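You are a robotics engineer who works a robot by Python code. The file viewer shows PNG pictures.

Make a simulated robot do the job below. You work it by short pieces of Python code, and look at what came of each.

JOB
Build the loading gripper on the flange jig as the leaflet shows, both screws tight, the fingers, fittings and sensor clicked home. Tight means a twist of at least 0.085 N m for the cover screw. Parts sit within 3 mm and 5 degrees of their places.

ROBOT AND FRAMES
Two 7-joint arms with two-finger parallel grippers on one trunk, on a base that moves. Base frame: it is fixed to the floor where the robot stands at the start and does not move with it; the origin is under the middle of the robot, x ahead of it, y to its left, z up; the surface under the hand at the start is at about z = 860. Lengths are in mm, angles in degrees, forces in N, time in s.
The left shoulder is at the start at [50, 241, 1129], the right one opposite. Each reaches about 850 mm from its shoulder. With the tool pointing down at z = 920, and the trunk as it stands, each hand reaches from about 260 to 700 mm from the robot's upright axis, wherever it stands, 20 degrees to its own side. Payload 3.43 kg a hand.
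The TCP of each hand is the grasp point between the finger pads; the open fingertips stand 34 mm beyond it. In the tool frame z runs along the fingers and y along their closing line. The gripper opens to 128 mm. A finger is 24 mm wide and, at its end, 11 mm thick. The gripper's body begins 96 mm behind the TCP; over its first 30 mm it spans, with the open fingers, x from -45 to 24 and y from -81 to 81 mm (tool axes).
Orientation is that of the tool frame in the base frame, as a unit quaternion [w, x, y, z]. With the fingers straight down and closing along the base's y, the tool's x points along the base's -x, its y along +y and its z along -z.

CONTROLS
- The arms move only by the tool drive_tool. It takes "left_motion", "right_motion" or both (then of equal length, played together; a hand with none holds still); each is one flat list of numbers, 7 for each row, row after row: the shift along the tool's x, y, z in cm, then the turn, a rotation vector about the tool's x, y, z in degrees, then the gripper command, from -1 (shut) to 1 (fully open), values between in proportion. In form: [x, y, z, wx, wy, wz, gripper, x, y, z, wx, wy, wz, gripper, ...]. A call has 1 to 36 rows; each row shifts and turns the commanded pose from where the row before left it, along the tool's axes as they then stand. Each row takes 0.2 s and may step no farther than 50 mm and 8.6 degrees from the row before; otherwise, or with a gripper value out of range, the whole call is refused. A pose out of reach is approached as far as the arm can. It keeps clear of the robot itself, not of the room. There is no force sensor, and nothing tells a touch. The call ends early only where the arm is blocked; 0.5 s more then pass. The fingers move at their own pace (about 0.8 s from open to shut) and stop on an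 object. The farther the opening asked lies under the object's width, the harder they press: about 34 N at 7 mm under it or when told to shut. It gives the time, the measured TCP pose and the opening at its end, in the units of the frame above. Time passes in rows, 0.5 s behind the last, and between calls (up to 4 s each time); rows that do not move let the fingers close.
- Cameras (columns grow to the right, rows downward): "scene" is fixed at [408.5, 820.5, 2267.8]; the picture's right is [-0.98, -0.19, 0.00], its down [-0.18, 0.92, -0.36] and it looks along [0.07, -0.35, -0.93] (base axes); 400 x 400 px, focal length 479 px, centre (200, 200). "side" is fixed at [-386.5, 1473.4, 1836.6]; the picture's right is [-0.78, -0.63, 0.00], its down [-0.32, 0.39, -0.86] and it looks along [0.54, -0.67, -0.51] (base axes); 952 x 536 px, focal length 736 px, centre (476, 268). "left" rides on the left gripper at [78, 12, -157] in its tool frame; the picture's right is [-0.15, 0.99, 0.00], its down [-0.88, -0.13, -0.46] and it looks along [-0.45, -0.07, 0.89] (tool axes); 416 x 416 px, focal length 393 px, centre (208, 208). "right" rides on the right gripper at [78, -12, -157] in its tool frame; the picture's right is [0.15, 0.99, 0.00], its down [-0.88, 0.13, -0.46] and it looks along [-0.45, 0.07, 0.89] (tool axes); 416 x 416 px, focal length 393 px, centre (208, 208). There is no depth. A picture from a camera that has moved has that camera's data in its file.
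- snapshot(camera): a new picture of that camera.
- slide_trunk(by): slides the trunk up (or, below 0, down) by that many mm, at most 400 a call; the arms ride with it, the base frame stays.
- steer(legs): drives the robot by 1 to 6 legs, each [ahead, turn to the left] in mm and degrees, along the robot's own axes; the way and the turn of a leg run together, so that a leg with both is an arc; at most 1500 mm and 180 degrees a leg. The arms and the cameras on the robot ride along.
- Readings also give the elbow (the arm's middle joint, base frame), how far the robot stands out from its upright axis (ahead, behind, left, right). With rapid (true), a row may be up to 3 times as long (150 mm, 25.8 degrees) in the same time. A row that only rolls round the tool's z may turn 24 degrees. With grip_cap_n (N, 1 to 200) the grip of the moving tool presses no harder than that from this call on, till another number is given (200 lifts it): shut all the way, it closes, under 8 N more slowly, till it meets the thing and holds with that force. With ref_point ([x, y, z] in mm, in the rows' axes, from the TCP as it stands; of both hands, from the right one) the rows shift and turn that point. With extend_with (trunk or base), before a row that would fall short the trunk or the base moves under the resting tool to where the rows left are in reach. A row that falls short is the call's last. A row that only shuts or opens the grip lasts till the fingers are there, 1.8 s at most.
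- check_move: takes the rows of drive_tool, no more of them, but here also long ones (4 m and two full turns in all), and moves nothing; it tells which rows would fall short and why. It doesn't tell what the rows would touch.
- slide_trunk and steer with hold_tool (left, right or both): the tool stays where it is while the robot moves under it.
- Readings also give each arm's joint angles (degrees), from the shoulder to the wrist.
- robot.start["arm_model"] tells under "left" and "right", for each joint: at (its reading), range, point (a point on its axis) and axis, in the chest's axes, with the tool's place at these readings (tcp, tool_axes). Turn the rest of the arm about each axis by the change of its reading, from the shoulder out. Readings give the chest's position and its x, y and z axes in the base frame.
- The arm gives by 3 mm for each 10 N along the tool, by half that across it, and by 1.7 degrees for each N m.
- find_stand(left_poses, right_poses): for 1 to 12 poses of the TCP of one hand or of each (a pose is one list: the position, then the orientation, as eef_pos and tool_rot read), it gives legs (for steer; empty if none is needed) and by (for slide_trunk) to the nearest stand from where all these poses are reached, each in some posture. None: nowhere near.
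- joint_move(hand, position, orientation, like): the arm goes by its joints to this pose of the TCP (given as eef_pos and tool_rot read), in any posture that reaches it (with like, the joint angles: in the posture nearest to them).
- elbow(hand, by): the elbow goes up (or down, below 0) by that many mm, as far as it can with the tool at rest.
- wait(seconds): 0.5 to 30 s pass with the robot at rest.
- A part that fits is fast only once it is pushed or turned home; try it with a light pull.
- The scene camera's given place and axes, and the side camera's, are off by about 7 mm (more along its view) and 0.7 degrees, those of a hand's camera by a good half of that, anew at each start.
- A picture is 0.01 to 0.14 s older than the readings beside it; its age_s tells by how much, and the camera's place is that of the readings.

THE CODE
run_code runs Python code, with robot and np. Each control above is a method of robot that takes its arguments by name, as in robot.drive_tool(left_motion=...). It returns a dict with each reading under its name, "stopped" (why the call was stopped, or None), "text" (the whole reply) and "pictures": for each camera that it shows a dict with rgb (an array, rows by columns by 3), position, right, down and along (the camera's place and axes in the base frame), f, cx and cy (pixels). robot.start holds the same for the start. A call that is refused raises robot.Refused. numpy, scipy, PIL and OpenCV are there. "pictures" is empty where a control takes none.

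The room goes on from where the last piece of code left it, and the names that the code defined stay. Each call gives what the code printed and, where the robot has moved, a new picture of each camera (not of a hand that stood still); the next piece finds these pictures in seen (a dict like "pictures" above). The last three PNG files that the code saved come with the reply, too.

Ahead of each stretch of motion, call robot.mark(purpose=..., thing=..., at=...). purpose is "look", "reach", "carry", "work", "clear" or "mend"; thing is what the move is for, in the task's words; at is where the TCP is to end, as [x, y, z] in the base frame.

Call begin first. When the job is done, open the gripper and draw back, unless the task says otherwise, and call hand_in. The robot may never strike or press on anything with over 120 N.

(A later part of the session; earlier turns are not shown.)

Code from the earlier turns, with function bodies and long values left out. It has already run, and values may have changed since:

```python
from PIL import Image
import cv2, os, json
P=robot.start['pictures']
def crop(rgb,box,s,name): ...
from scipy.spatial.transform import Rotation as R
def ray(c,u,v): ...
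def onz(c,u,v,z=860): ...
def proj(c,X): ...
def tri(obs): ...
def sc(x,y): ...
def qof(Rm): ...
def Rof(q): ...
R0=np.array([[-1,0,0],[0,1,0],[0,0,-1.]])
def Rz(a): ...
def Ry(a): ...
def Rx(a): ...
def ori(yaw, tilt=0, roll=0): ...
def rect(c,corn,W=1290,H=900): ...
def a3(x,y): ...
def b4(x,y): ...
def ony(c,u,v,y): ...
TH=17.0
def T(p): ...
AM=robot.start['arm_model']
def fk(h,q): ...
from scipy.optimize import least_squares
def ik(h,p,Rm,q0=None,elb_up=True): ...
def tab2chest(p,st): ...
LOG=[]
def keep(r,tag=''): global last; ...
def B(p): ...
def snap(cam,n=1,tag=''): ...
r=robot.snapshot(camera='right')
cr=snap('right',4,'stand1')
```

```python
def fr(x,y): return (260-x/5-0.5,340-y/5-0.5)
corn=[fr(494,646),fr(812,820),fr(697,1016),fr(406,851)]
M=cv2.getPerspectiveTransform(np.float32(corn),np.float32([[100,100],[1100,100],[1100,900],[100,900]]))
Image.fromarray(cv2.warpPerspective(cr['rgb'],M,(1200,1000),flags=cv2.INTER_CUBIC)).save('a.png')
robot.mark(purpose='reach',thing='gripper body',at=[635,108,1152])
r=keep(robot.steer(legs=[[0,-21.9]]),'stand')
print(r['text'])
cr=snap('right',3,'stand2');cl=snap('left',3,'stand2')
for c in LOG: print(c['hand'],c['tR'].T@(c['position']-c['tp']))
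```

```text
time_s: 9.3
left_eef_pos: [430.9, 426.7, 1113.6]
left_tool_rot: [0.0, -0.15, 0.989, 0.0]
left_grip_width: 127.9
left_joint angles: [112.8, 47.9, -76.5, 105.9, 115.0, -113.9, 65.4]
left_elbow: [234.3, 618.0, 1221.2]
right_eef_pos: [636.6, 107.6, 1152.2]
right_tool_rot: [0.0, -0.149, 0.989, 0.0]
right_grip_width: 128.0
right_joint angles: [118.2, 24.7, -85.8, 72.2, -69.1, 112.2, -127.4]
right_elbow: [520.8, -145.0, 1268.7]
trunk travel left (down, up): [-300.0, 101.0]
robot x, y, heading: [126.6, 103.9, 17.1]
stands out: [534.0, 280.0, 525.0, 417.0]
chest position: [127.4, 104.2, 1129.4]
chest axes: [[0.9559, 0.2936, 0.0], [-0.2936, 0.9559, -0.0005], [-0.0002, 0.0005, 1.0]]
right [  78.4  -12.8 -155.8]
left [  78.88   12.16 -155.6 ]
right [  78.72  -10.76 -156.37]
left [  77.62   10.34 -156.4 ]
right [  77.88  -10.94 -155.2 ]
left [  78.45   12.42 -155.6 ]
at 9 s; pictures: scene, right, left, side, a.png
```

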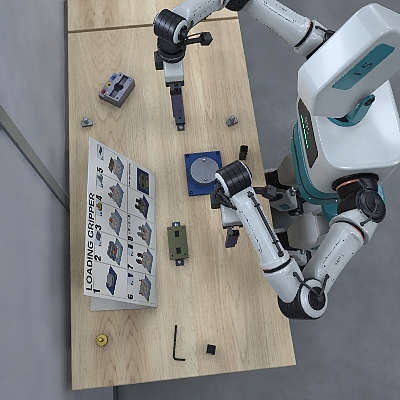

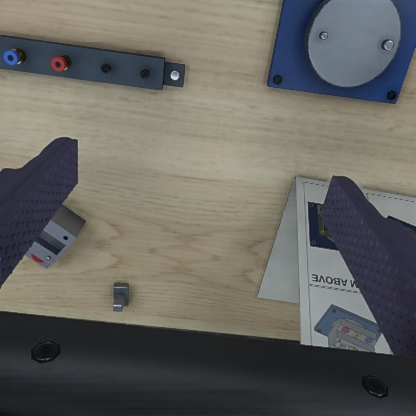

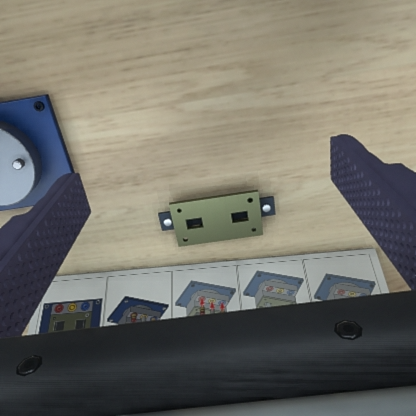

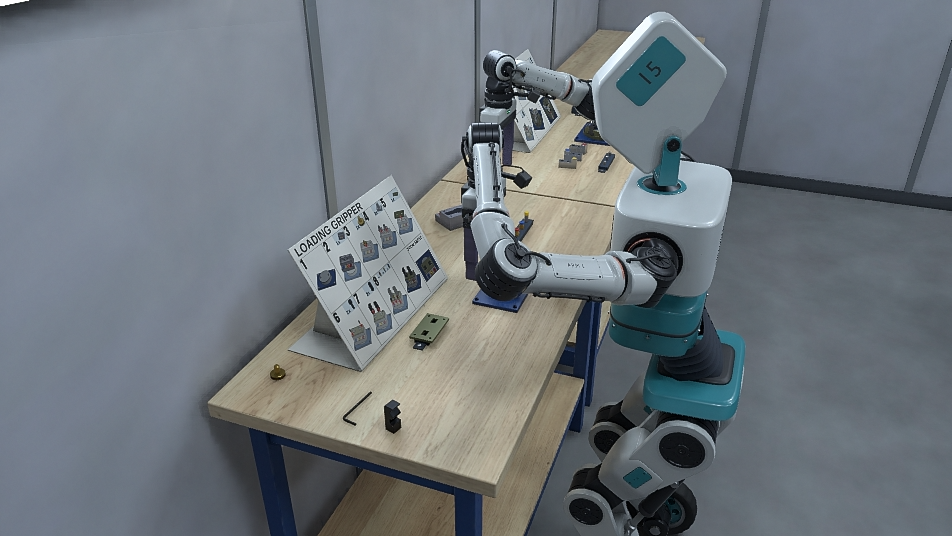

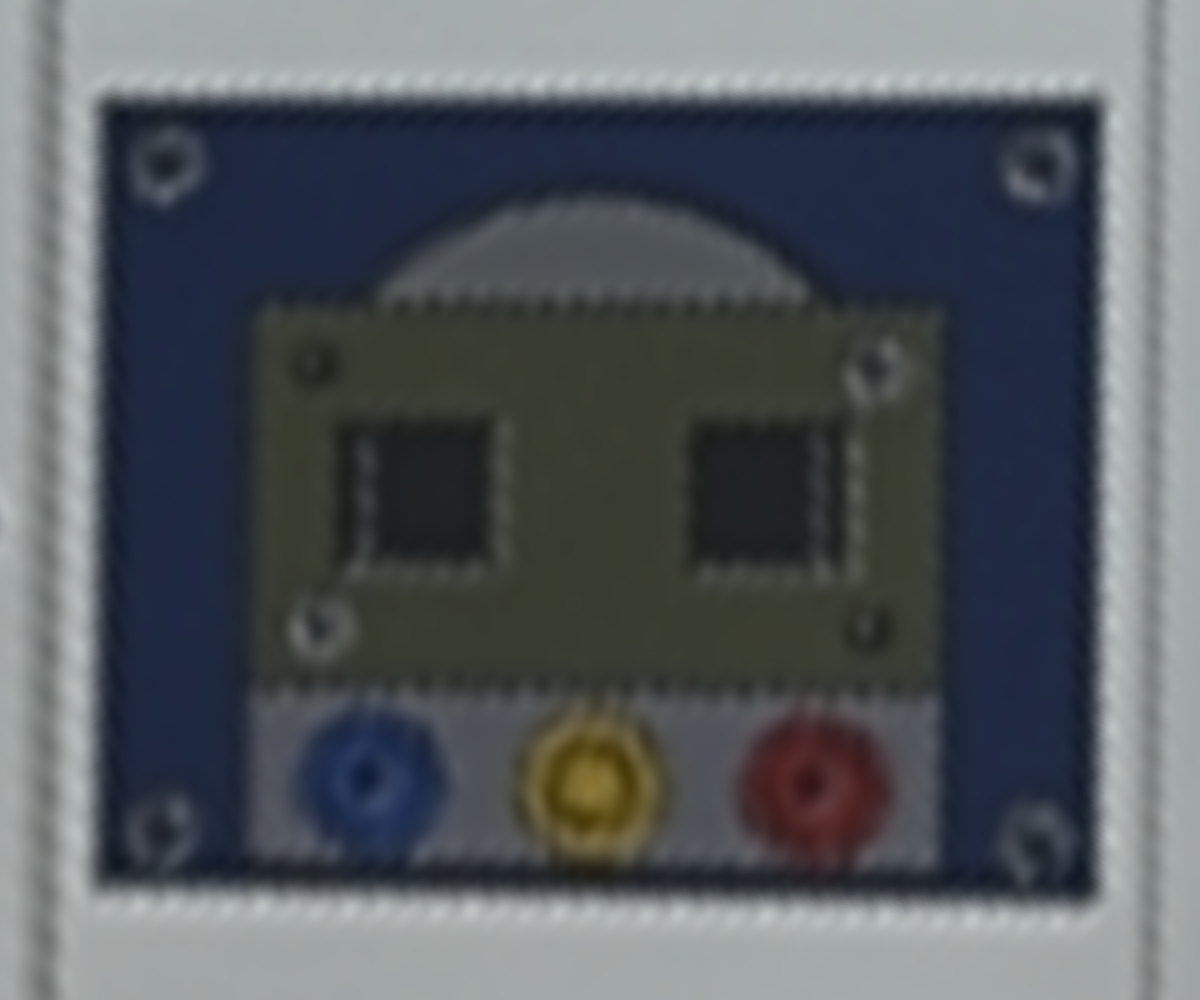

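```python
RT=Rz(-TH)
def toT(c):
    d=dict(c)
    for k in('position','right','down','along','tp'):
        if k in c: d[k]=RT@np.array(c[k],float)
    if 'tR' in c: d['tR']=RT@c['tR']
    return d
from PIL import ImageDraw
def zoom(c,box,s,name=None,pts=None,lines=None,gain=1.0,grid=10):
    x0,y0,x1,y1=[int(round(b)) for b in box]
    rgb=c['rgb']
    if gain!=1: rgb=(255*(rgb/255.)**(1/gain)).astype(np.uint8)
    im=Image.fromarray(rgb).crop((x0,y0,x1,y1)).resize((int((x1-x0)*s),int((y1-y0)*s)),Image.BICUBIC)
    d=ImageDraw.Draw(im)
    if grid:
        for x in range((x0//grid+1)*grid,x1,grid):
            d.line([((x-x0)*s,0),((x-x0)*s,6)],fill=(255,255,0)); d.text(((x-x0)*s-8,7),str(x),fill=(255,255,0))
        for y in range((y0//grid+1)*grid,y1,grid):
            d.line([(0,(y-y0)*s),(6,(y-y0)*s)],fill=(255,255,0)); d.text((8,(y-y0)*s-5),str(y),fill=(255,255,0))
    if pts is not None:
        for u,v in np.reshape(pts,(-1,2)):
            x,y=(u-x0)*s,(v-y0)*s; d.line([(x-4,y),(x+4,y)],fill=(255,0,255)); d.line([(x,y-4),(x,y+4)],fill=(255,0,255))
    if lines is not None:
        for L in lines:
            d.line([((u-x0)*s,(v-y0)*s) for u,v in L],fill=(0,255,0))
    if name: im.save(name)
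    return im
def mont(ims,name,cols=None):
    cols=cols or len(ims);w=max(i.width for i in ims);h=max(i.height for i in ims)
    o=Image.new('RGB',(w*cols,h*((len(ims)+cols-1)//cols)))
    for k,i in enumerate(ims): o.paste(i,(w*(k%cols),h*(k//cols)))
    o.save(name)
V=[toT(c) for c in LOG]
print('thick',tri([(V[1],250.5,225),(V[4],388,45),(V[5],17.5,165)]))
print('thin',tri([(V[1],198.3,246.2),(V[4],323,36)]))
print('bolt',tri([(V[1],289,237.3),(V[4],391.5,96),(V[2],233.5,57.5)]))
print('rackbolt',tri([(V[1],124.8,309.3),(V[4],175,75.5)]))
print('coverbolt',tri([(V[2],281.5,146),(V[5],167,222)]))
print('leaf br',tri([(V[2],123.5,110.5),(V[4],295.5,176.5)]))
mont([zoom(V[4],(255,0,416,110),6,grid=20),zoom(V[4],(0,20,200,110),5,grid=20)],'a.png',1)
mont([zoom(V[4],(10,190,150,320),6,grid=20),zoom(V[0],(320,70,390,135),10)],'b.png')
zoom(V[5],(150,175,290,260),8,'c.png')
```

```text
thick (array([570.19,  83.3 , 896.07]), [[0.9, 0.5], [-0.6, 0.3], [-0.6, -1.0]])
thin (array([570.92,  19.2 , 894.27]), [[0.5, 0.3], [-0.3, -0.6]])
bolt (array([617.9 , 115.35, 872.83]), [[1.3, 0.2], [-0.0, -1.0], [-1.0, -0.3]])
rackbolt (array([ 632.44, -119.43,  868.13]), [[0.3, 0.2], [-0.3, -0.4]])
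coverbolt (array([671.11, 215.37, 871.17]), [[-0.0, -0.1], [0.0, 0.0]])
leaf br (array([730.06,  39.87, 860.04]), [[-0.3, 0.4], [0.2, -0.5]])
at 9 s; pictures: a.png, b.png, c.png
```

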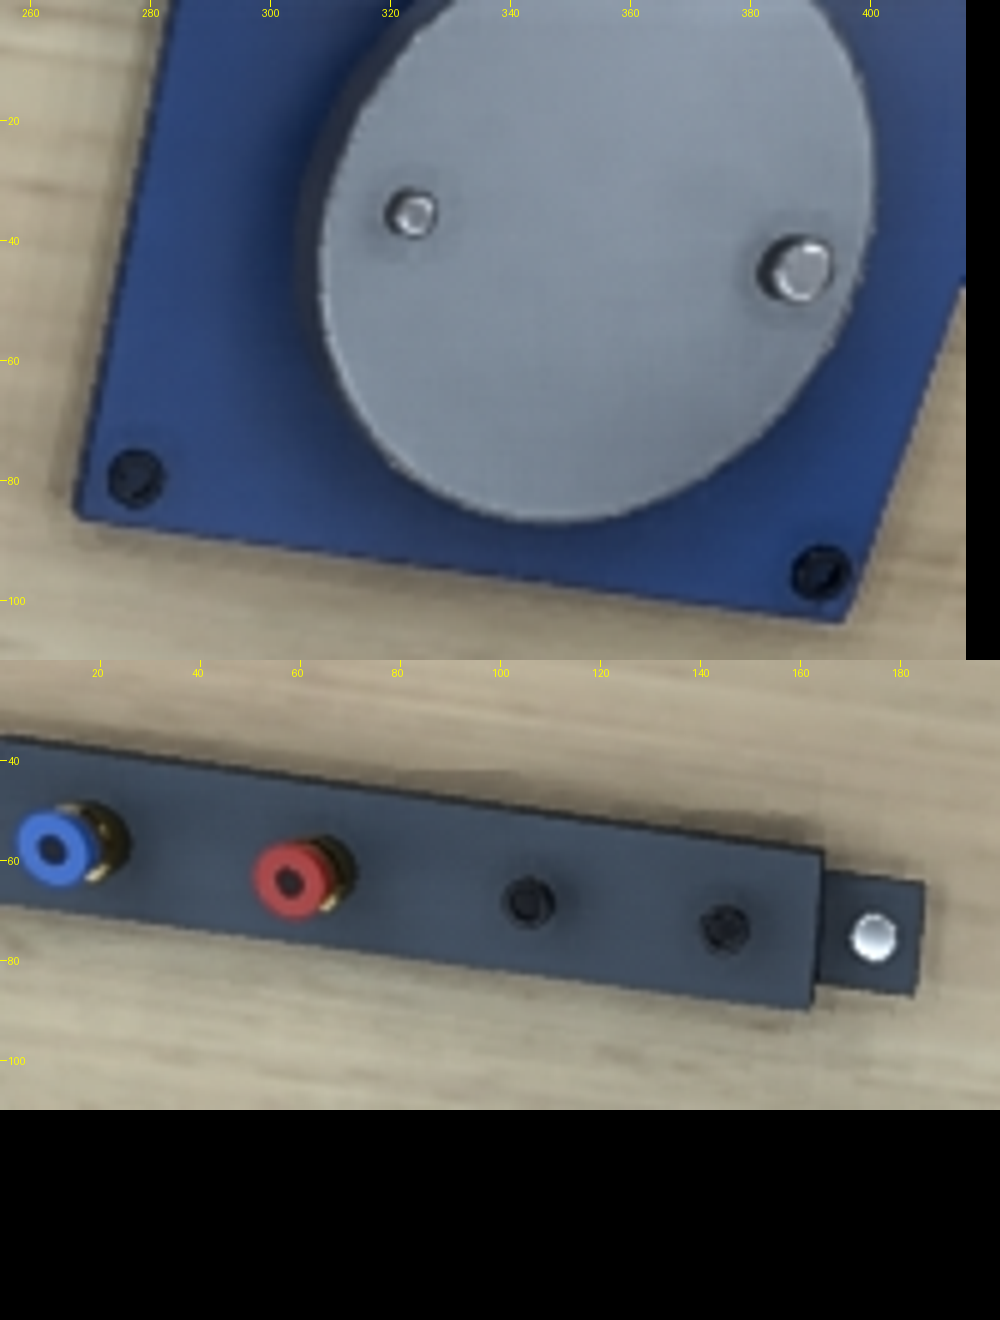

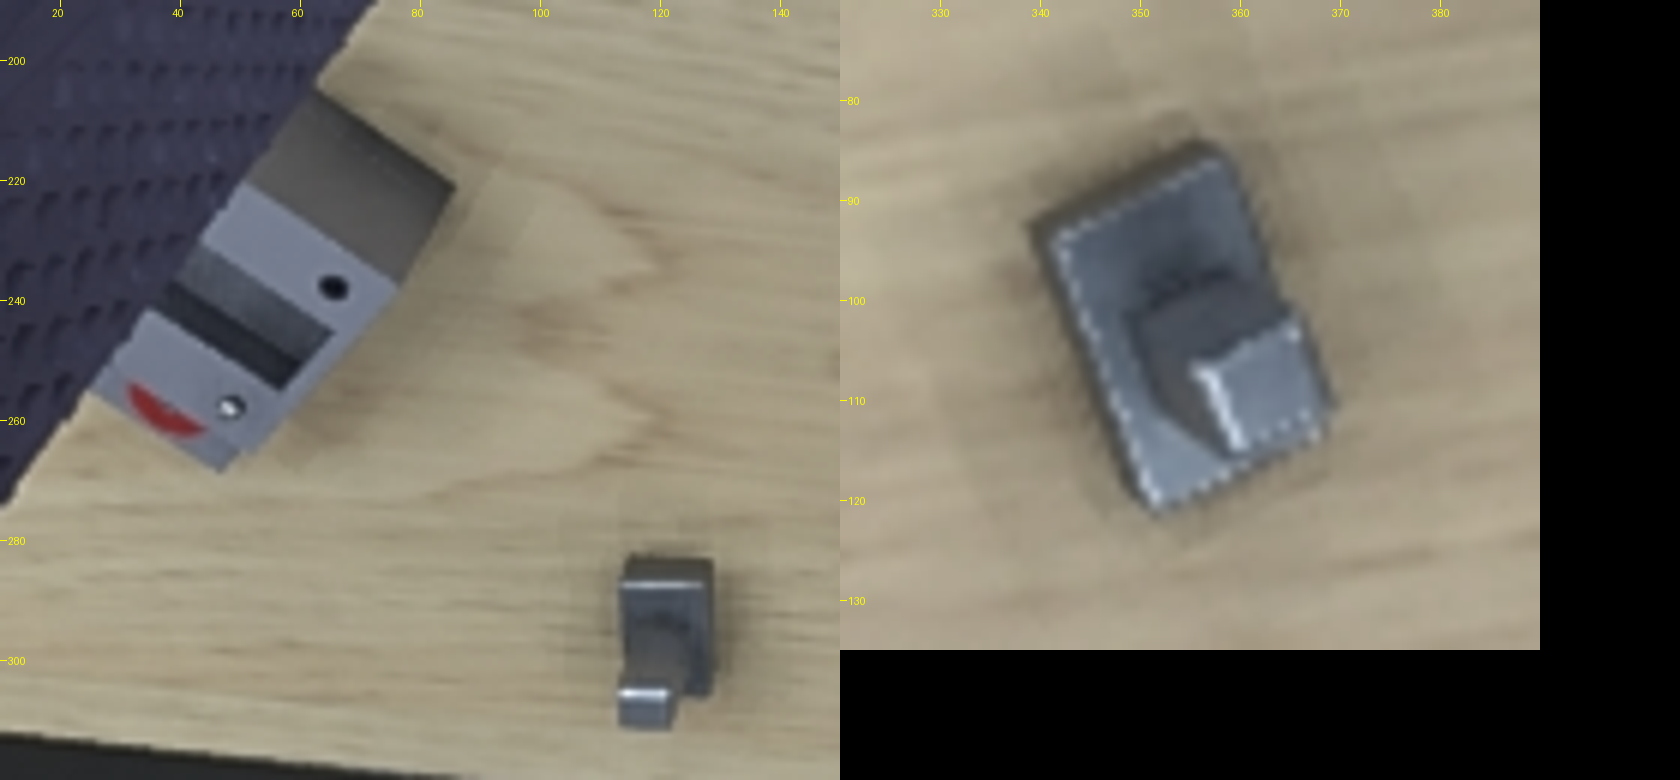

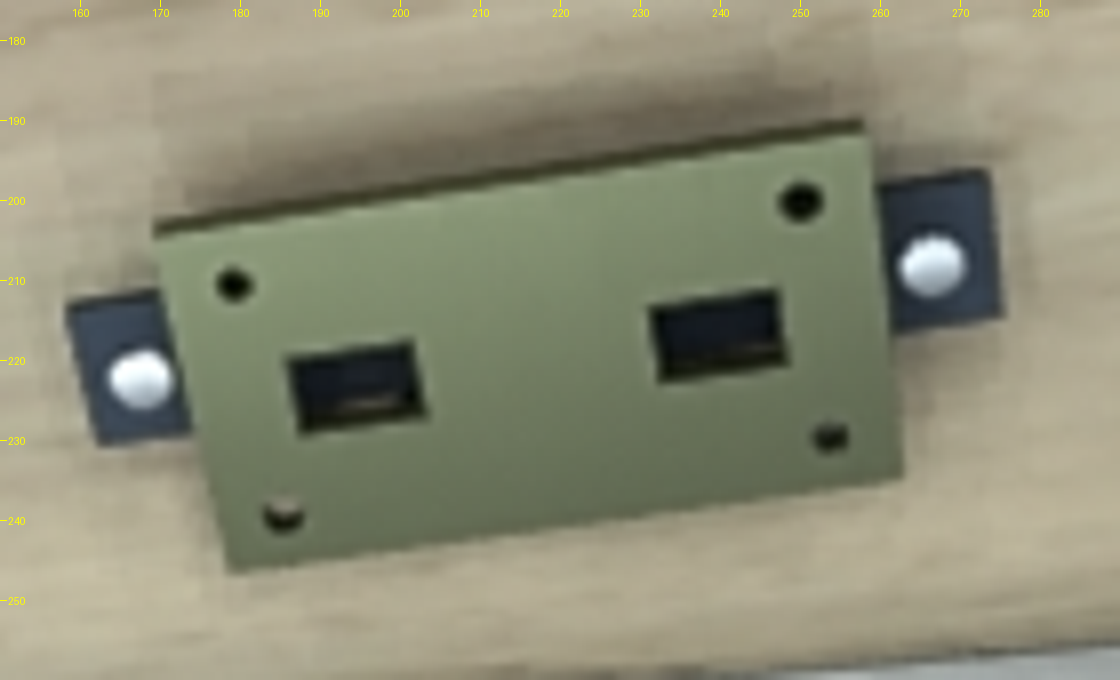

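```python
robot.mark(purpose='reach',thing='gripper body',at=[670,118,1152])
r=keep(robot.steer(legs=[[35,0]]),'stand')
print(r['text'])
cr=snap('right',3,'stand3');cl=snap('left',3,'stand3')
for c in LOG[-2:]: print(c['hand'],c['tR'].T@(c['position']-c['tp']))
print(T(r['chest position']))
```

```text
time_s: 11.2
left_eef_pos: [432.0, 425.8, 1112.9]
left_tool_rot: [0.0, -0.149, 0.989, 0.0]
left_grip_width: 127.9
left_joint angles: [112.8, 47.9, -76.5, 105.9, 115.0, -113.9, 65.4]
left_elbow: [234.3, 618.0, 1221.2]
right_eef_pos: [636.7, 106.7, 1151.3]
right_tool_rot: [-0.001, -0.148, 0.989, 0.0]
right_grip_width: 128.0
right_joint angles: [118.2, 24.7, -85.9, 72.2, -69.2, 112.3, -127.4]
right_elbow: [520.8, -145.0, 1268.7]
trunk travel left (down, up): [-300.0, 101.0]
robot x, y, heading: [126.6, 103.8, 17.0]
stands out: [534.0, 280.0, 525.0, 417.0]
chest position: [127.6, 103.8, 1129.4]
chest axes: [[0.9561, 0.293, 0.0], [-0.293, 0.9561, 0.0], [0.0, 0.0, 1.0]]
stopped in leg 1: the robot was blocked (the scanner: something stands in the base's way); the commanded pose is now the measured one
right [  78.7   -10.05 -156.55]
left [  78.54   11.03 -155.9 ]
[ 152.37   61.96 1129.4 ]
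at 11 s; pictures: scene, side
```

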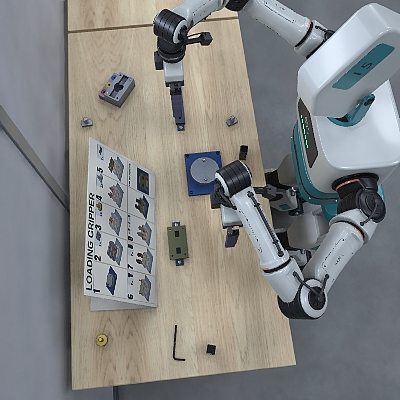

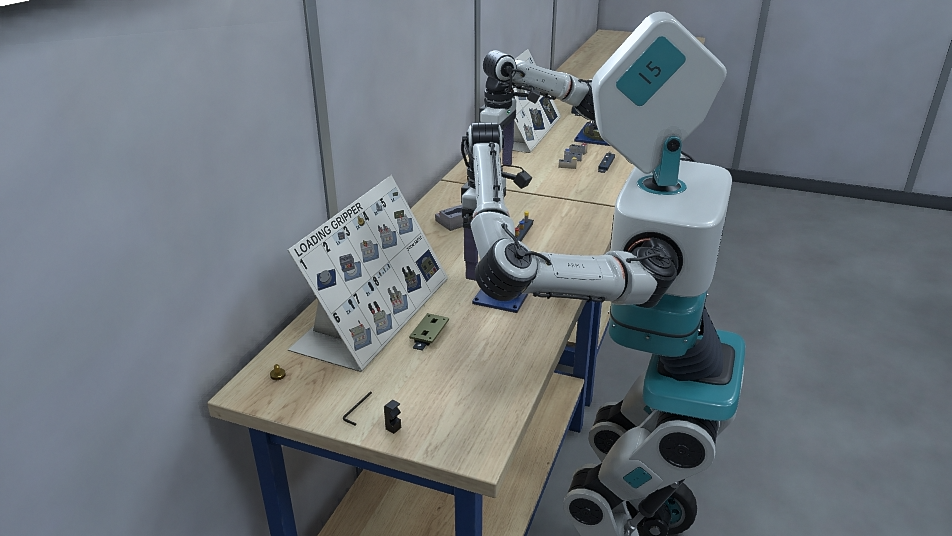

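```python
np.set_printoptions(precision=4)
for i in (4,6,5,7):
    c=LOG[i];print(c['hand'],c['position'],c['tp'],c['right'],c['along'],c['tR'].T@c['right'],c['tR'].T@c['down'],c['tR'].T@c['along'])
for i in (0,2,1,3):
    c=LOG[i];print(c['hand'],c['tR'].T@c['right'],c['tR'].T@c['down'],c['tR'].T@c['along'])
np.set_printoptions(precision=2)
def chest():
    return np.array(last['chest position']),np.array(last['chest axes']).T
for h in('left','right'):
    p,Rm,_=fk(h,last[h+'_joint angles']);cp,cR=chest();print(h,cp+cR@p,last[h+'_eef_pos'],cp+cR@_[3],last[h+'_elbow'])
V=[toT(c) for c in LOG]
for n,(u,v,z) in dict(hole=(65.5,237.8,898),pin=(48.3,257.8,901),c=(76.2,237.3,898),c0=(86,221,860),c2=(51.5,266,898),j1=(113,287.3,869),j2=(127.3,287.3,869),jt=(117,308,893)).items(): print(n,onz(V[4],u,v,z))
print(tri([(V[4],76.2,237.3),(V[6],76.2,237.3)]) if 0 else '')
```

```text
right [ 565.4   74.2 1307.4] [ 636.6  107.6 1152.2] [-0.4293  0.9031  0.0012] [ 0.412   0.197  -0.8896] [ 0.1442  0.9895 -0.0012] [-0.8804  0.1278 -0.4567] [-0.4518  0.0669  0.8896]
right [ 564.7   74.1 1308. ] [ 636.7  106.7 1151.3] [-0.4291  0.9032 -0.0005] [ 0.4115  0.195  -0.8903] [0.1459 0.9892 0.0011] [-0.8798  0.1303 -0.4571] [-0.4523  0.0657  0.8894]
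left [ 352.3  415.3 1269.2] [ 430.9  426.7 1113.6] [-0.1519  0.9884  0.0002] [ 0.4502  0.0694 -0.8903] [-0.148   0.989  -0.0002] [-0.8804 -0.1319 -0.4555] [-0.4505 -0.0672  0.8903]
left [ 353.7  413.2 1268.8] [ 432.   425.8 1112.9] [-0.1506  0.9886 -0.0014] [ 0.4514  0.0674 -0.8898] [-0.1474  0.9891  0.0014] [-0.8802 -0.1305 -0.4563] [-0.4512 -0.0686  0.8898]
right [0.1436 0.9896 0.    ] [-0.881   0.1279 -0.4556] [-0.4509  0.0654  0.8902]
right [0.1467 0.9891 0.0006] [-0.8802  0.1308 -0.4562] [-0.4512  0.0664  0.8899]
left [-0.1478  0.989   0.001 ] [-0.8805 -0.1312 -0.4555] [-0.4505 -0.0682  0.8902]
left [-0.1438  0.9895 -0.0001] [-0.8811 -0.1281 -0.455 ] [-0.4504 -0.0653  0.8904]
left [ 429.25  426.11 1113.02] [432.0, 425.8, 1112.9] [ 235.37  615.96 1219.86] [234.3, 618.0, 1221.2]
right [ 635.73  107.09 1151.91] [636.7, 106.7, 1151.3] [ 522.4  -143.99 1267.69] [520.8, -145.0, 1268.7]
hole [ 835.87 -228.74  898.  ]
pin [ 866.43 -249.38  901.  ]
c [ 833.25 -215.85  898.  ]
c0 [ 831.47 -214.4   860.  ]
c2 [ 880.76 -246.98  898.  ]
j1 [ 927.58 -173.99  869.  ]
j2 [ 924.67 -154.22  869.  ]
jt [ 942.35 -162.92  893.  ]
at 11 s; pictures: none, as the robot has not moved
```

```python
from scipy.spatial.transform import Slerp
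from scipy.interpolate import PchipInterpolator
def meas(h,r=None):
    r=r or last
    return T(r[h+'_eef_pos']),RT@Rof(r[h+'_tool_rot'])
CMD={'left':[T([430.8,426.2,1113.2]),ori(0.1)],'right':[T([636.3,107.1,1151.8]),ori(0.1)]}
GR={'left':1.0,'right':1.0}
def gw(w): return float(np.clip(w/64-1,-1,1))
def ypr(Rm):
    a=R.from_matrix(Rm@R0.T).as_euler('ZYX',degrees=True); return np.array([a[0],-a[1],a[2]])
def path(h,wps,n=None,v=40,w=7.5,g=None,gspan=(0,1),start=None):
    """wps: list of (p,R). returns list of (p,R,grip) samples"""
    st=start or CMD[h]
    ps=[np.array(st[0],float)]+[np.array(a[0],float) for a in wps];Rs=[st[1]]+[a[1] for a in wps]
    d=[max(np.linalg.norm(ps[i+1]-ps[i])/v,np.degrees(R.from_matrix(Rs[i].T@Rs[i+1]).magnitude())/w,1e-3) for i in range(len(wps))]
    s=np.r_[0,np.cumsum(d)];L=s[-1]
    if n is None: n=int(np.ceil(L*1.04+1.6))
    # trapezoid speed
    k=np.minimum(np.minimum(np.arange(n)+1,n-np.arange(n)),2.4);u=np.cumsum(k)/k.sum()*L;u[-1]=L
    if len(wps)==1: pf=lambda x: ps[0]+(ps[1]-ps[0])*x/L
    else: pf=PchipInterpolator(s,np.array(ps))
    sl=Slerp(s,R.from_matrix(np.array(Rs)))
    g0=GR[h];g1=g0 if g is None else g
    out=[]
    for i,x in enumerate(u):
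        f=np.clip(((i+1)/n-gspan[0])/(gspan[1]-gspan[0]+1e-9),0,1)
        out.append((pf(x),sl(min(x,L)).as_matrix(),g0+(g1-g0)*f))
    return out
def rows(h,sm):
    p,Rm=CMD[h];o=[]
    for p1,R1,g in sm:
        o+=list(Rm.T@(p1-p)/10)+list(R.from_matrix(Rm.T@R1).as_rotvec(degrees=True))+[float(np.clip(g,-1,1))];p,Rm=p1,R1
    return [round(float(x),5) for x in o]
def steps(h,sm):
    a=np.reshape(rows(h,sm),(-1,7));return len(a),round(np.linalg.norm(a[:,:3],axis=1).max()*10,1),round(np.linalg.norm(a[:,3:6],axis=1).max(),1)
def pad(L,Rr):
    if L and Rr:
        n=max(len(L),len(Rr));L=L+[L[-1]]*(n-len(L));Rr=Rr+[Rr[-1]]*(n-len(Rr))
    return L,Rr
def check(left=None,right=None):
    left,right=pad(left,right);kw={}
    for h,sm in(('left',left),('right',right)):
        if sm: kw[h+'_motion']=rows(h,sm);print(h,steps(h,sm))
    r=robot.check_move(**kw);print(r['text']);return r
HIST=[]
def status(hs=('left','right')):
    for h in hs:
        p,Rm=meas(h)
        print(h,'pos',p,'ypr',ypr(Rm),'err',p-CMD[h][0],'rerr',R.from_matrix(Rm@CMD[h][1].T).as_rotvec(degrees=True),'w',last[h+'_grip_width'],'q',last[h+'_joint angles'],'elb',T(last[h+'_elbow']))
def go(left=None,right=None,quiet=False,**kw):
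    left,right=pad(left,right);hs=[]
    for h,sm in(('left',left),('right',right)):
        if sm: kw[h+'_motion']=rows(h,sm);hs.append(h)
    r=robot.drive_tool(**kw)
    global last
    last=r
    for h,sm in(('left',left),('right',right)):
        if sm: CMD[h]=[np.array(sm[-1][0]),sm[-1][1]];GR[h]=float(sm[-1][2])
    HIST.append(({k:v for k,v in r.items() if k!='pictures'},{h:(CMD[h][0].copy(),CMD[h][1].copy()) for h in CMD}))
    if r['stopped']: print('STOPPED',r['stopped'])
    if not quiet: print('t',r['time_s'],'chest',T(r['chest position']));status(hs)
    return r
def mark(purpose,thing,p): robot.mark(purpose=purpose,thing=thing,at=[round(float(x),1) for x in B(p)])
def look(h,n=3,tag=''):
    c=snap(h,n,tag);c['cmd']=(CMD[h][0].copy(),CMD[h][1].copy());c['elb']=T(last[h+'_elbow']);c['id']=len(LOG)-1;print('view',len(LOG)-1,h,tag);return toT(c)
Rb=ori(-35,12);pb=np.array([829,-274,905.])
preb=pb-Rb[:,2]*130+[-15,5,0]
pl=np.array([750,390,1088.])
r_=path('right',[(preb,Rb)]);l_=path('left',[(pl,ori(0,36))],n=len(r_))
check(l_,r_)
```

```text
left (9, np.float64(32.1), np.float64(4.8))
right (9, np.float64(34.3), np.float64(4.9))
every row is in reach
at 11 s; pictures: scene, side
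```

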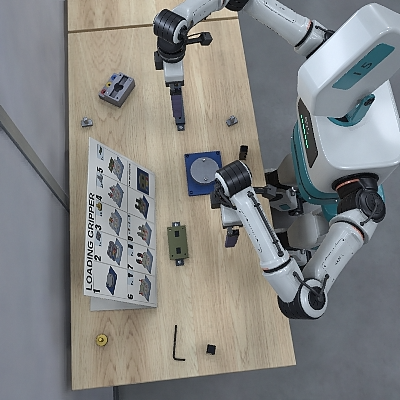

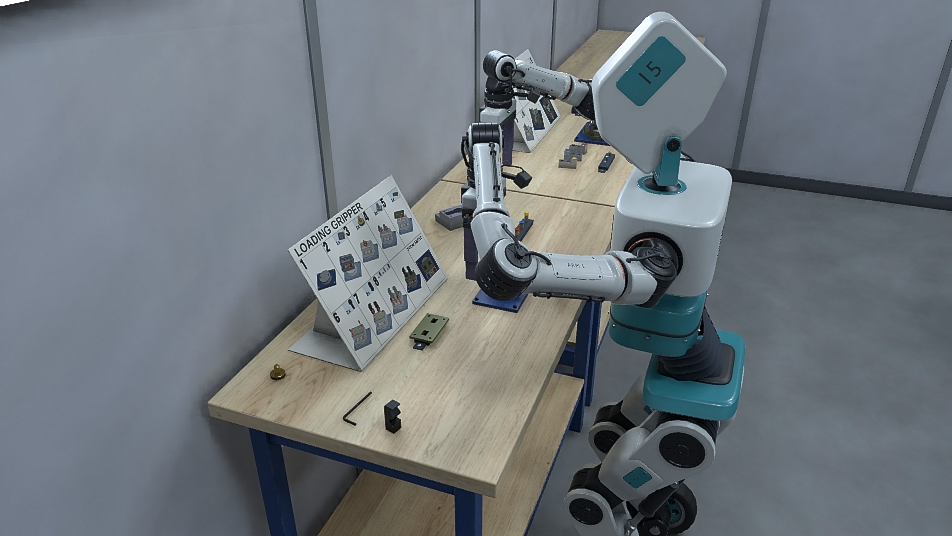

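```python
mark('reach','gripper body',preb)
go(l_,r_)
vr=look('right',3,'prebody');vl=look('left',4,'leaflet')
zoom(vl,(70,100,350,330),5,grid=0).rotate(180).save('a.png')
zoom(vr,(80,20,340,260),4,'b.png',grid=20)
```

```text
t 13.6 chest [ 152.67   61.55 1130.1 ]
left pos [ 748.38  390.87 1087.2 ] ypr [ 0.08 36.01 -0.11] err [-1.62  0.87 -0.8 ] rerr [-0.09 -0.01  0.01] w 127.9 q [109.9, 57.9, -89.9, 94.9, 80.3, -77.3, 38.1] elb [ 371.3   553.32 1189.2 ]
right pos [ 792.05 -255.02 1031.9 ] ypr [-35.06  12.08   0.06] err [ 0.19 -1.52 -0.26] rerr [ 0.   -0.1  -0.05] w 128.0 q [110.2, 29.7, -105.3, 52.3, -83.2, 89.9, -124.2] elb [ 465.55 -316.34 1222.7 ]
view 8 right prebody
view 9 left leaflet
at 14 s; pictures: scene, right, left, side, a.png, b.png
```

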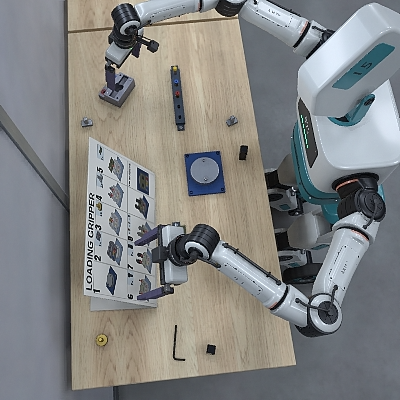

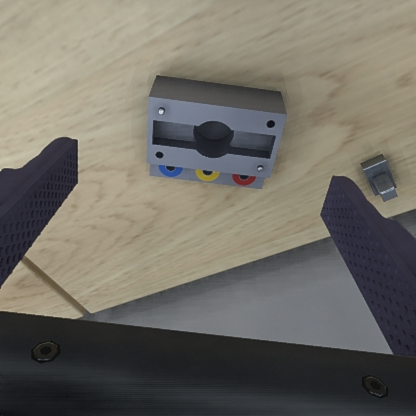

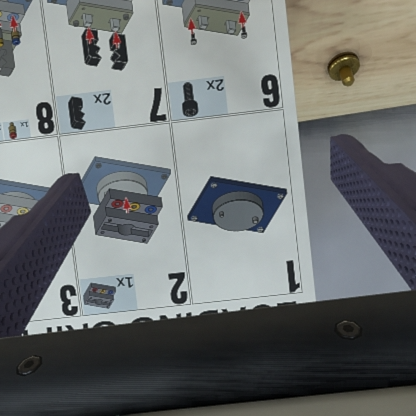

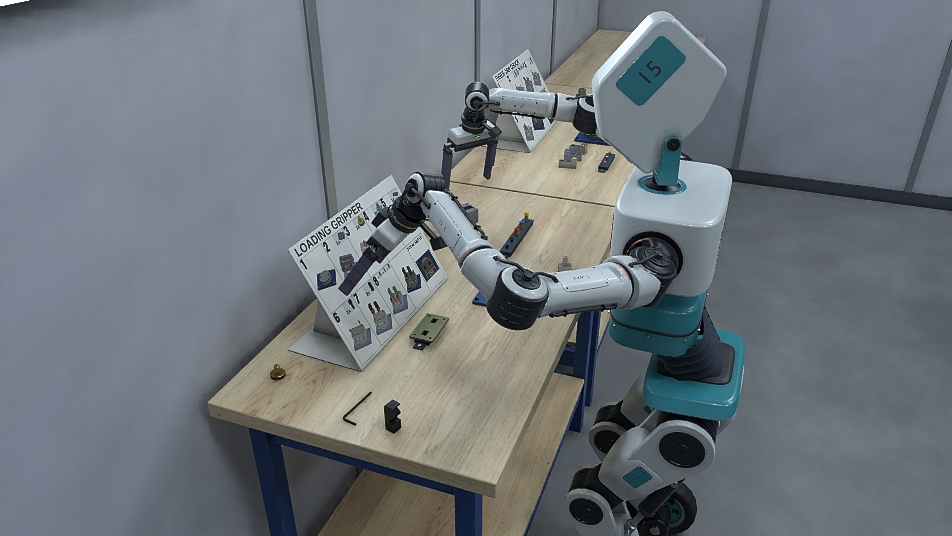

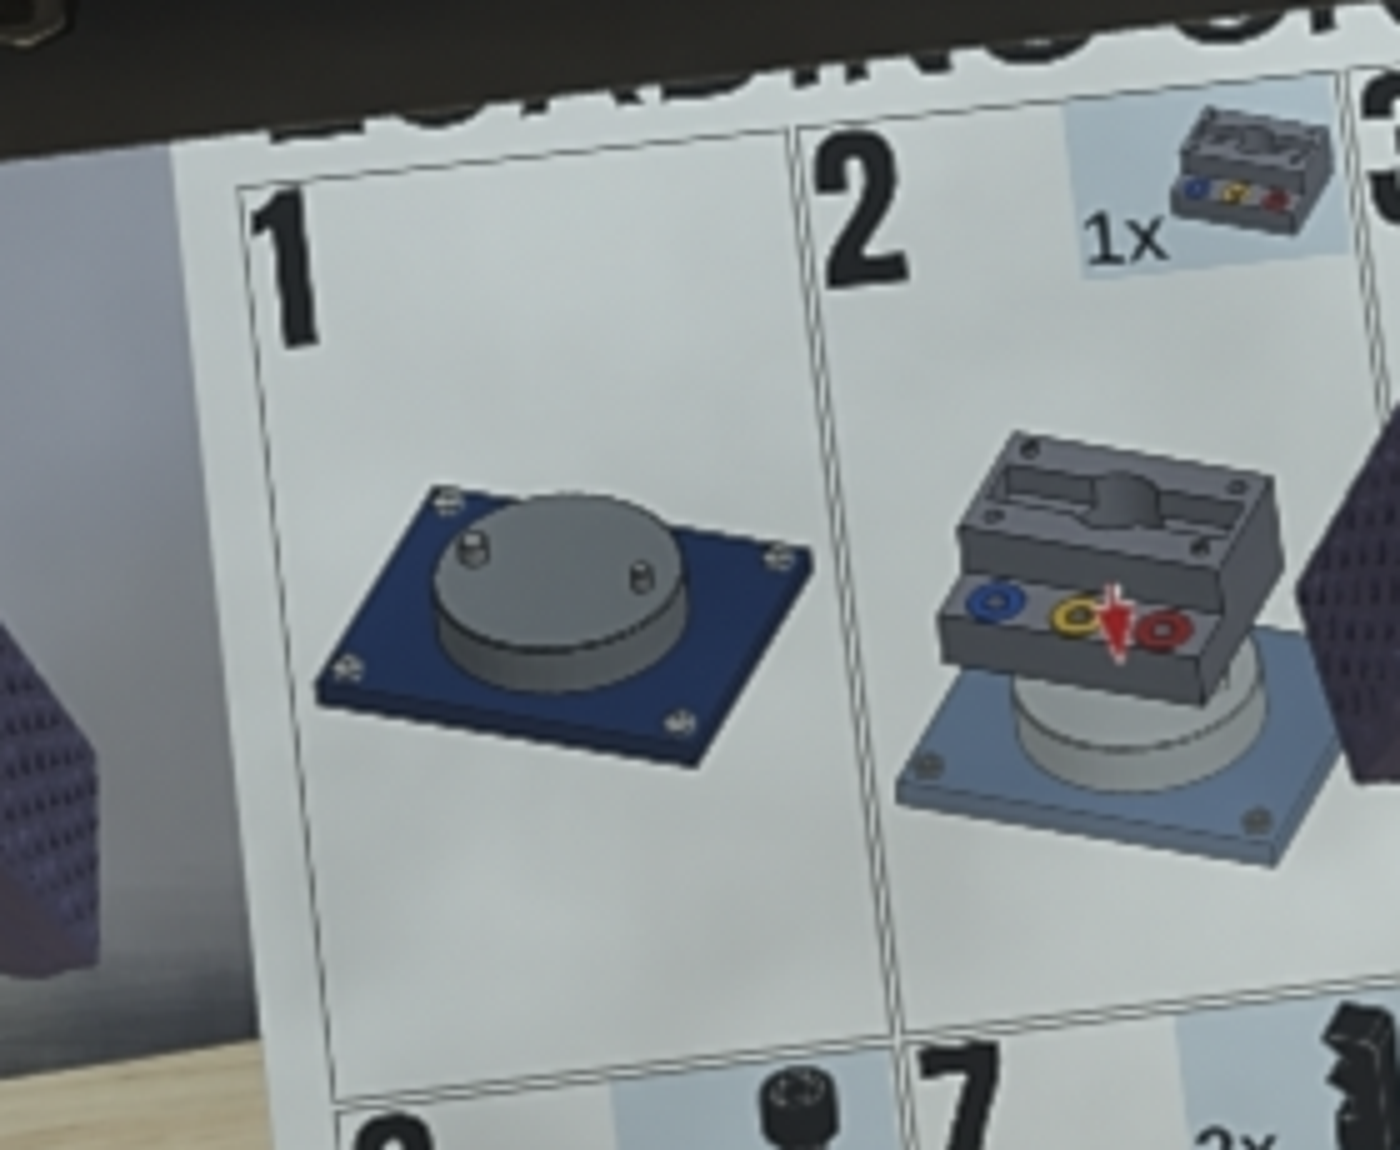

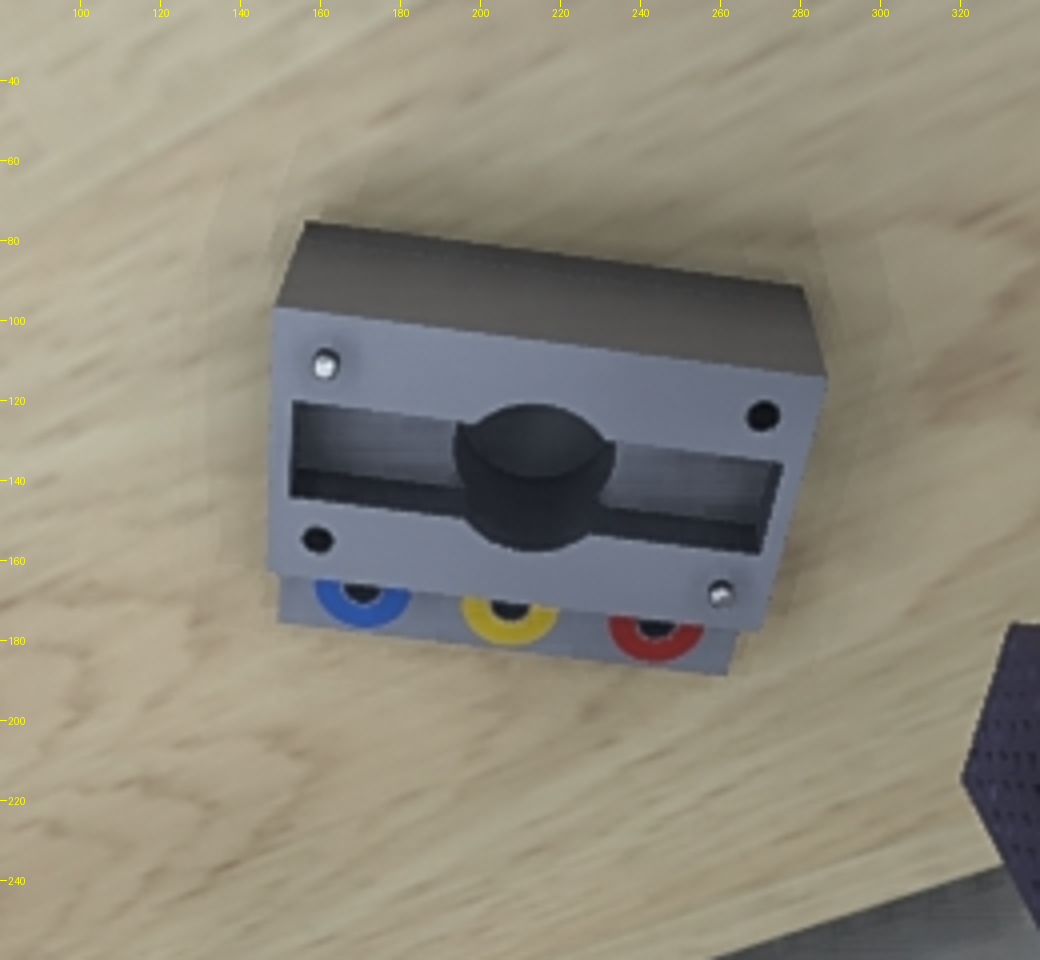

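```python
from scipy.ndimage import map_coordinates, gaussian_filter, binary_dilation, binary_opening, binary_closing, label
# nominal hand-eye
HE={}
for h,sg in(('left',1),('right',-1)):
    cs=[c for c in LOG if c['hand']==h]
    Rc=R.from_matrix([c['tR'].T@np.array([c['right'],c['down'],c['along']]).T for c in cs]).mean().as_matrix()
    HE[h]=(np.array([78.4,11.7*sg,-156.0]),Rc)
    print(h,np.mean([c['tR'].T@(c['position']-c['tp']) for c in cs],0),np.round(Rc.T,4).tolist())
def rv(x): return R.from_rotvec(np.radians(x)).as_matrix()
def prior_pose(i):
    c=LOG[i]
    if 'pp' not in c:
        t,Rc=HE[c['hand']];d=toT(c)
        R2=R.from_matrix(np.array([d['right'],d['down'],d['along']]).T).as_matrix()@Rc.T
        Rm=R.from_matrix([d['tR'],R2,R2]).mean().as_matrix()
        c['pp']=((d['tp']+d['position']-Rm@t)/2,Rm)
    return c['pp']
PAR={};SIG={};PRI={}
def par(n,v,s):
    PAR[n]=np.atleast_1d(np.array(v,float));PRI[n]=PAR[n].copy();SIG[n]=np.ones_like(PAR[n])*np.array(s,float)
for h in('left','right'): par('he_'+h,[0]*6,[3,3,3,.4,.4,.4])
def toolpose(i,Q=None):
    Q=Q or PAR
    n='v%d'%i
    if n not in PAR: par(n,[0]*6,[.5,.5,.5,.06,.06,.06]);Q[n]=PAR[n]
    p,Rm=prior_pose(i);x=Q[n];return p+x[:3],rv(x[3:])@Rm
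def camof(h,p,Rm,Q=None):
    Q=Q or PAR;t,Rc=HE[h];e=Q['he_'+h];C=Rm@rv(e[3:])@Rc
    return dict(position=p+Rm@(t+e[:3]),right=C[:,0],down=C[:,1],along=C[:,2],f=393.1,cx=208.,cy=208.)
def cam(i,Q=None):
    c=camof(LOG[i]['hand'],*toolpose(i,Q),Q);c['rgb']=LOG[i]['rgb'];return c
def gmask(i):
    c=LOG[i]
    if 'mask' not in c:
        a=gaussian_filter(c['rgb'].astype(float),(1.2,1.2,0));r_,g_,b_=a[...,0],a[...,1],a[...,2]
        m=(r_>g_-1)&(b_>g_*1.17+2)&(b_<g_*1.8)&(a.sum(2)<330)
        m=binary_opening(m,iterations=3);lb,n=label(m);k=np.zeros_like(m)
        for j in range(1,n+1):
            if (lb==j).sum()>1500: k|=lb==j
        k=binary_closing(np.pad(k,10,mode='edge'),iterations=5)[10:-10,10:-10]
        yy,xx=np.mgrid[:416,:416]
        k|= yy>(310+xx*0.108 if c['hand']=='right' else 336-xx*0.112)
        c['mask']=binary_dilation(k,iterations=4)
    return c['mask']
def seg(a,b,n=None,m=1.5):
    a,b=np.array(a,float),np.array(b,float);n=n or 8;L=np.linalg.norm(b-a);e=min(m/L,.3)
    t=np.linspace(e,1-e,n)[:,None];return a+(b-a)*t,np.tile((b-a)/L,(n,1))
def circ(x,y,z,r,n=16):
    a=np.arange(n)*2*np.pi/n;return np.c_[x+r*np.cos(a),y+r*np.sin(a),z+0*a],np.c_[-np.sin(a),np.cos(a),0*a]
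def rectE(x0,x1,y0,y1,z,nx=8,ny=8,m=1.5):
    return [seg((x0,y0,z),(x1,y0,z),nx,m),seg((x0,y1,z),(x1,y1,z),nx,m),seg((x0,y0,z),(x0,y1,z),ny,m),seg((x1,y0,z),(x1,y1,z),ny,m)]
def vertE(x0,x1,y0,y1,z0,z1,n=5,m=1.5):
    return [seg((x,y,z0),(x,y,z1),n,m) for x in(x0,x1) for y in(y0,y1)]
def cat(E): return np.vstack([e[0] for e in E]),np.vstack([e[1] for e in E])
def inbox(X,x0,x1,y0,y1,z0,z1,e=0.15): return (X[...,0]>x0+e)&(X[...,0]<x1-e)&(X[...,1]>y0+e)&(X[...,1]<y1-e)&(X[...,2]>z0+e)&(X[...,2]<z1-e)
def incyl(X,x,y,r,z0,z1,e=0.15): return ((X[...,0]-x)**2+(X[...,1]-y)**2<(r-e)**2)&(X[...,2]>z0+e)&(X[...,2]<z1-e)
MOD={}
par('z0',860,3)
# jig: origin at flange centre on the bench
par('d_jig',[58,73,8,45,26],[3,3,2,3,4])
def jigE(Q,cp=None):
    a,b,t,r,H=Q['d_jig']
    return cat(rectE(-a,a,-b,b,t,16,20)+rectE(-a,a,-b,b,0,10,12)+[circ(0,0,H,r,60)])
def jigI(Q,X):
    a,b,t,r,H=Q['d_jig'];return inbox(X,-a,a,-b,b,-5,t)|incyl(X,0,0,r,0,H)
MOD['jig']=(jigE,jigI,['d_jig'])
# body: origin bottom centre of the main block, ledge toward -x, blue toward +y
par('d_body',[28,50,38,52,22,10,46,15.5,11,19,40,3,40,32,10,4],[2,2,3,3,4,1.5,2,2,4,2,2,1,3,2,1.5,1.5])
def bodyE(Q,cp=None):
    a,b,H,l,hl,cw,cl,rp,cd,hx,hy,hr,px,py,pr,ph=Q['d_body']
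    E=rectE(-a,a,-b,b,H,12,20)+vertE(-a,a,-b,b,hl,H,4)+[seg((a,y,0),(a,y,hl),5) for y in(-b,b)]+rectE(-l,a,-b,b,0,12,16)
    E+=[seg((-l,y,hl),(-a,y,hl),6) for y in(-b,b)]+[seg((-l,-b,hl),(-l,b,hl),20)]+[seg((-l,y,0),(-l,y,hl),5) for y in(-b,b)]
    E+=[seg((x,s*14,H),(x,s*cl,H),8) for x in(-cw,cw) for s in(-1,1)]+[seg((-cw,s*cl,H),(cw,s*cl,H),6) for s in(-1,1)]
    E+=[seg((x,s*14,H-cd),(x,s*cl,H-cd),6) for x in(-cw,cw) for s in(-1,1)]
    c=circ(0,0,H,rp,32);k=np.abs(np.cos(np.arange(32)*2*np.pi/32))>.7;E.append((c[0][k],c[1][k]))
    E+=[circ(hx,-hy,H,hr,12),circ(-hx,hy,H,hr,12)]+[circ(-px,y,hl,pr,20) for y in(-py,0,py)]
    return cat(E)
def bodyI(Q,X):
    a,b,H,l,hl,cw,cl,rp,cd=Q['d_body'][:9]
    return (inbox(X,-a,a,-b,b,0,H)&~inbox(X,-cw,cw,-cl,cl,H-cd,H+5,-.15)&~incyl(X,0,0,rp,10,H+5,-.15))|inbox(X,-l,-a+1,-b,b,0,hl)
MOD['body']=(bodyE,bodyI,['d_body'])
# instances: name -> (model, pose function, parameter names, hand or None)
INS={}
def ontable(name,model,x,y,yaw,s=(10,10,5),z=0,sz=1e-3):
    par('p_'+name,[x,y,yaw,z],list(s)+[sz])
    INS[name]=(model,lambda Q,i,n='p_'+name:(np.array([Q[n][0],Q[n][1],Q['z0'][0]+Q[n][3]]),Rz(Q[n][2])),['p_'+name,'z0'])
ontable('jig','jig',570.5,51,0);ontable('body0','body',827,-272.5,145)
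def world(name,i,Q=None):
    Q=Q or PAR;m,pf,_=INS[name];p,Rm=pf(Q,i)
    cp=Rm.T@(cam(i,Q)['position']-p);X,D=MOD[m][0](Q,cp);return p+X@Rm.T,D@Rm.T
def visible(X,i,occ):
    c=cam(i);d=c['position']-X;d/=np.linalg.norm(d,axis=1)[:,None]
    S=X[:,None]+d[:,None]*np.r_[np.arange(.6,20,.4),np.arange(20,150,1.)][None,:,None];vis=np.ones(len(X),bool)
    for o in occ:
        m,pf,_=INS[o];p,Rm=pf(PAR,i);vis&=~MOD[m][1](PAR,(S-p)@Rm).any(1)
    return vis
OBS={}
def detect(name,i,rad=3,occ=(),thr=4,usemask=True,sel=None):
    c=cam(i);X,D=world(name,i);uv=proj(c,X);t=proj(c,X+D*.5)-uv;tl=np.linalg.norm(t,axis=1);t/=tl[:,None]+1e-9;nn=np.c_[-t[:,1],t[:,0]]
    ok=visible(X,i,[name]+list(occ))&(uv>rad+2).all(1)&(uv<414-rad).all(1)&((X-c['position'])@c['along']>20)
    if usemask: ok&=~gmask(i)[np.clip(uv[:,1].astype(int),0,415),np.clip(uv[:,0].astype(int),0,415)]
    if sel is not None: ok&=sel(X,uv)
    idx=np.where(ok)[0]
    if 'sm' not in LOG[i]: LOG[i]['sm']=gaussian_filter(LOG[i]['rgb'].astype(float),(.5,.5,0))
    im=LOG[i]['sm'];s=np.arange(-rad-.5,rad+.51,.25);keep_=[];pts=[];ws=[]
    for k in idx:
        g=uv[k]+s[:,None,None]*nn[k]+np.array([-1,-.5,0,.5,1])[None,:,None]*t[k]-.5
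        pr=np.stack([map_coordinates(im[...,ch],[g[...,1],g[...,0]],order=1,mode='nearest').mean(1) for ch in range(3)],1)
        gr=np.linalg.norm(pr[4:]-pr[:-4],axis=1)/np.sqrt(3);ss=s[2:-2]
        pk=[j for j in range(1,len(gr)-1) if gr[j]>=gr[j-1] and gr[j]>gr[j+1] and gr[j]>thr]
        if not pk: continue
        j=max(pk,key=lambda j:gr[j]**.7*np.exp(-(ss[j]/rad)**2))
        w=np.clip(gr-.6*gr[j],0,None);a=j;b=j
        while a>0 and w[a-1]>0 and gr[a-1]<=gr[a]: a-=1
        while b<len(w)-1 and w[b+1]>0 and gr[b+1]<=gr[b]: b+=1
        o=(w[a:b+1]*ss[a:b+1]).sum()/w[a:b+1].sum()
        keep_.append(k);pts.append(uv[k]+o*nn[k]);ws.append(min(1,gr[j]/15))
    if keep_: OBS[(name,i)]=(np.array(keep_),np.array(pts),nn[keep_],np.array(ws))
    else: OBS.pop((name,i),None)
    return len(keep_)
PTS={}  # key -> function(Q) residual, deps
def resE(key,Q):
    k,pts,nn,ws=OBS[key];X,_=world(key[0],key[1],Q)
    return ((proj(cam(key[1],Q),X[k])-pts)*nn).sum(1)*ws/0.5
def depsE(key):
    m,_,d=INS[key[0]];d=d(key[1]) if callable(d) else d
    return set(d)|set(MOD[m][2])|{'v%d'%key[1],'he_'+LOG[key[1]]['hand']}
COV={}
def solve(free=None,keys=None,it=4,verbose=True,fix=()):
    terms=[(k,(lambda Q,k=k:resE(k,Q)),depsE(k)) for k in OBS if keys is None or k in keys]+[(k,f,set(d)) for k,(f,d) in PTS.items() if keys is None or k in keys]
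    for k,f,d in terms: f(PAR)
    names=sorted(set().union(*[d for _,_,d in terms])-set(fix)) if free is None else list(free)
    terms=[t for t in terms if t[2]&set(names)]
    off=dict(zip(names,np.cumsum([0]+[len(PAR[n]) for n in names])));N=sum(len(PAR[n]) for n in names)
    for _ in range(it):
        Hs=np.zeros((N,N));g=np.zeros(N)
        for n in names:
            sl=np.arange(off[n],off[n]+len(PAR[n]));Hs[sl,sl]+=1/SIG[n]**2;g[sl]+=(PAR[n]-PRI[n])/SIG[n]**2
        for k,f,d in terms:
            r0=f(PAR);w=1/(1+(r0/1.2)**2) if k[0]!='pri' else np.ones(len(r0));cols=[];J=[]
            for n in d:
                if n in off:
                    for j in range(len(PAR[n])):
                        if SIG[n][j]<2e-3: continue
                        PAR[n][j]+=1e-3;J.append((f(PAR)-r0)/1e-3);PAR[n][j]-=1e-3;cols.append(off[n]+j)
            if not cols: continue
            J=np.array(J).T;Hs[np.ix_(cols,cols)]+=J.T@(J*w[:,None]);g[cols]+=J.T@(w*r0)
        dx=-np.linalg.solve(Hs,g)
        for n in names: PAR[n]+=dx[off[n]:off[n]+len(PAR[n])]
    sd=np.sqrt(np.diag(np.linalg.inv(Hs)))
    for n in names: COV[n]=sd[off[n]:off[n]+len(PAR[n])]
    if verbose: print({k:(len(f(PAR)),round(float(np.median(np.abs(f(PAR))))*.5,2)) for k,f,d in terms})
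def show(*ns):
    for n in ns: print(n,PAR[n],'+-',COV.get(n))
def overlay(i,names,box=None,s=None,gain=1.0,occ=(),size=700):
    c=cam(i);P_=[]
    for n in names:
        X,_=world(n,i);P_.append(proj(c,X)[visible(X,i,list(names)+list(occ))])
    P_=np.vstack(P_)
    if box is None:
        lo=np.clip(P_.min(0)-12,0,400);hi=np.clip(P_.max(0)+12,16,416);box=(lo[0],lo[1],hi[0],hi[1])
    s=s or size/max(box[2]-box[0],box[3]-box[1])
    im=zoom(c,box,s,gain=gain,grid=20);d=ImageDraw.Draw(im);x0,y0=round(box[0]),round(box[1])
    for u,v in P_: d.ellipse([(u-x0)*s-1.3,(v-y0)*s-1.3,(u-x0)*s+1.3,(v-y0)*s+1.3],fill=(255,0,255))
    return im
mont([overlay(1,['jig']),overlay(4,['jig']),overlay(8,['body0']),overlay(5,['jig'])],'a.png',2)
```

```text
left [  78.22   11.27 -155.99] [[-0.1469, 0.9892, 0.0001], [-0.8805, -0.1307, -0.4557], [-0.4507, -0.067, 0.8901]]
right [  78.72  -11.12 -155.78] [[0.145, 0.9894, 0.0001], [-0.8804, 0.129, -0.4564], [-0.4516, 0.066, 0.8898]]
at 14 s; pictures: a.png
```

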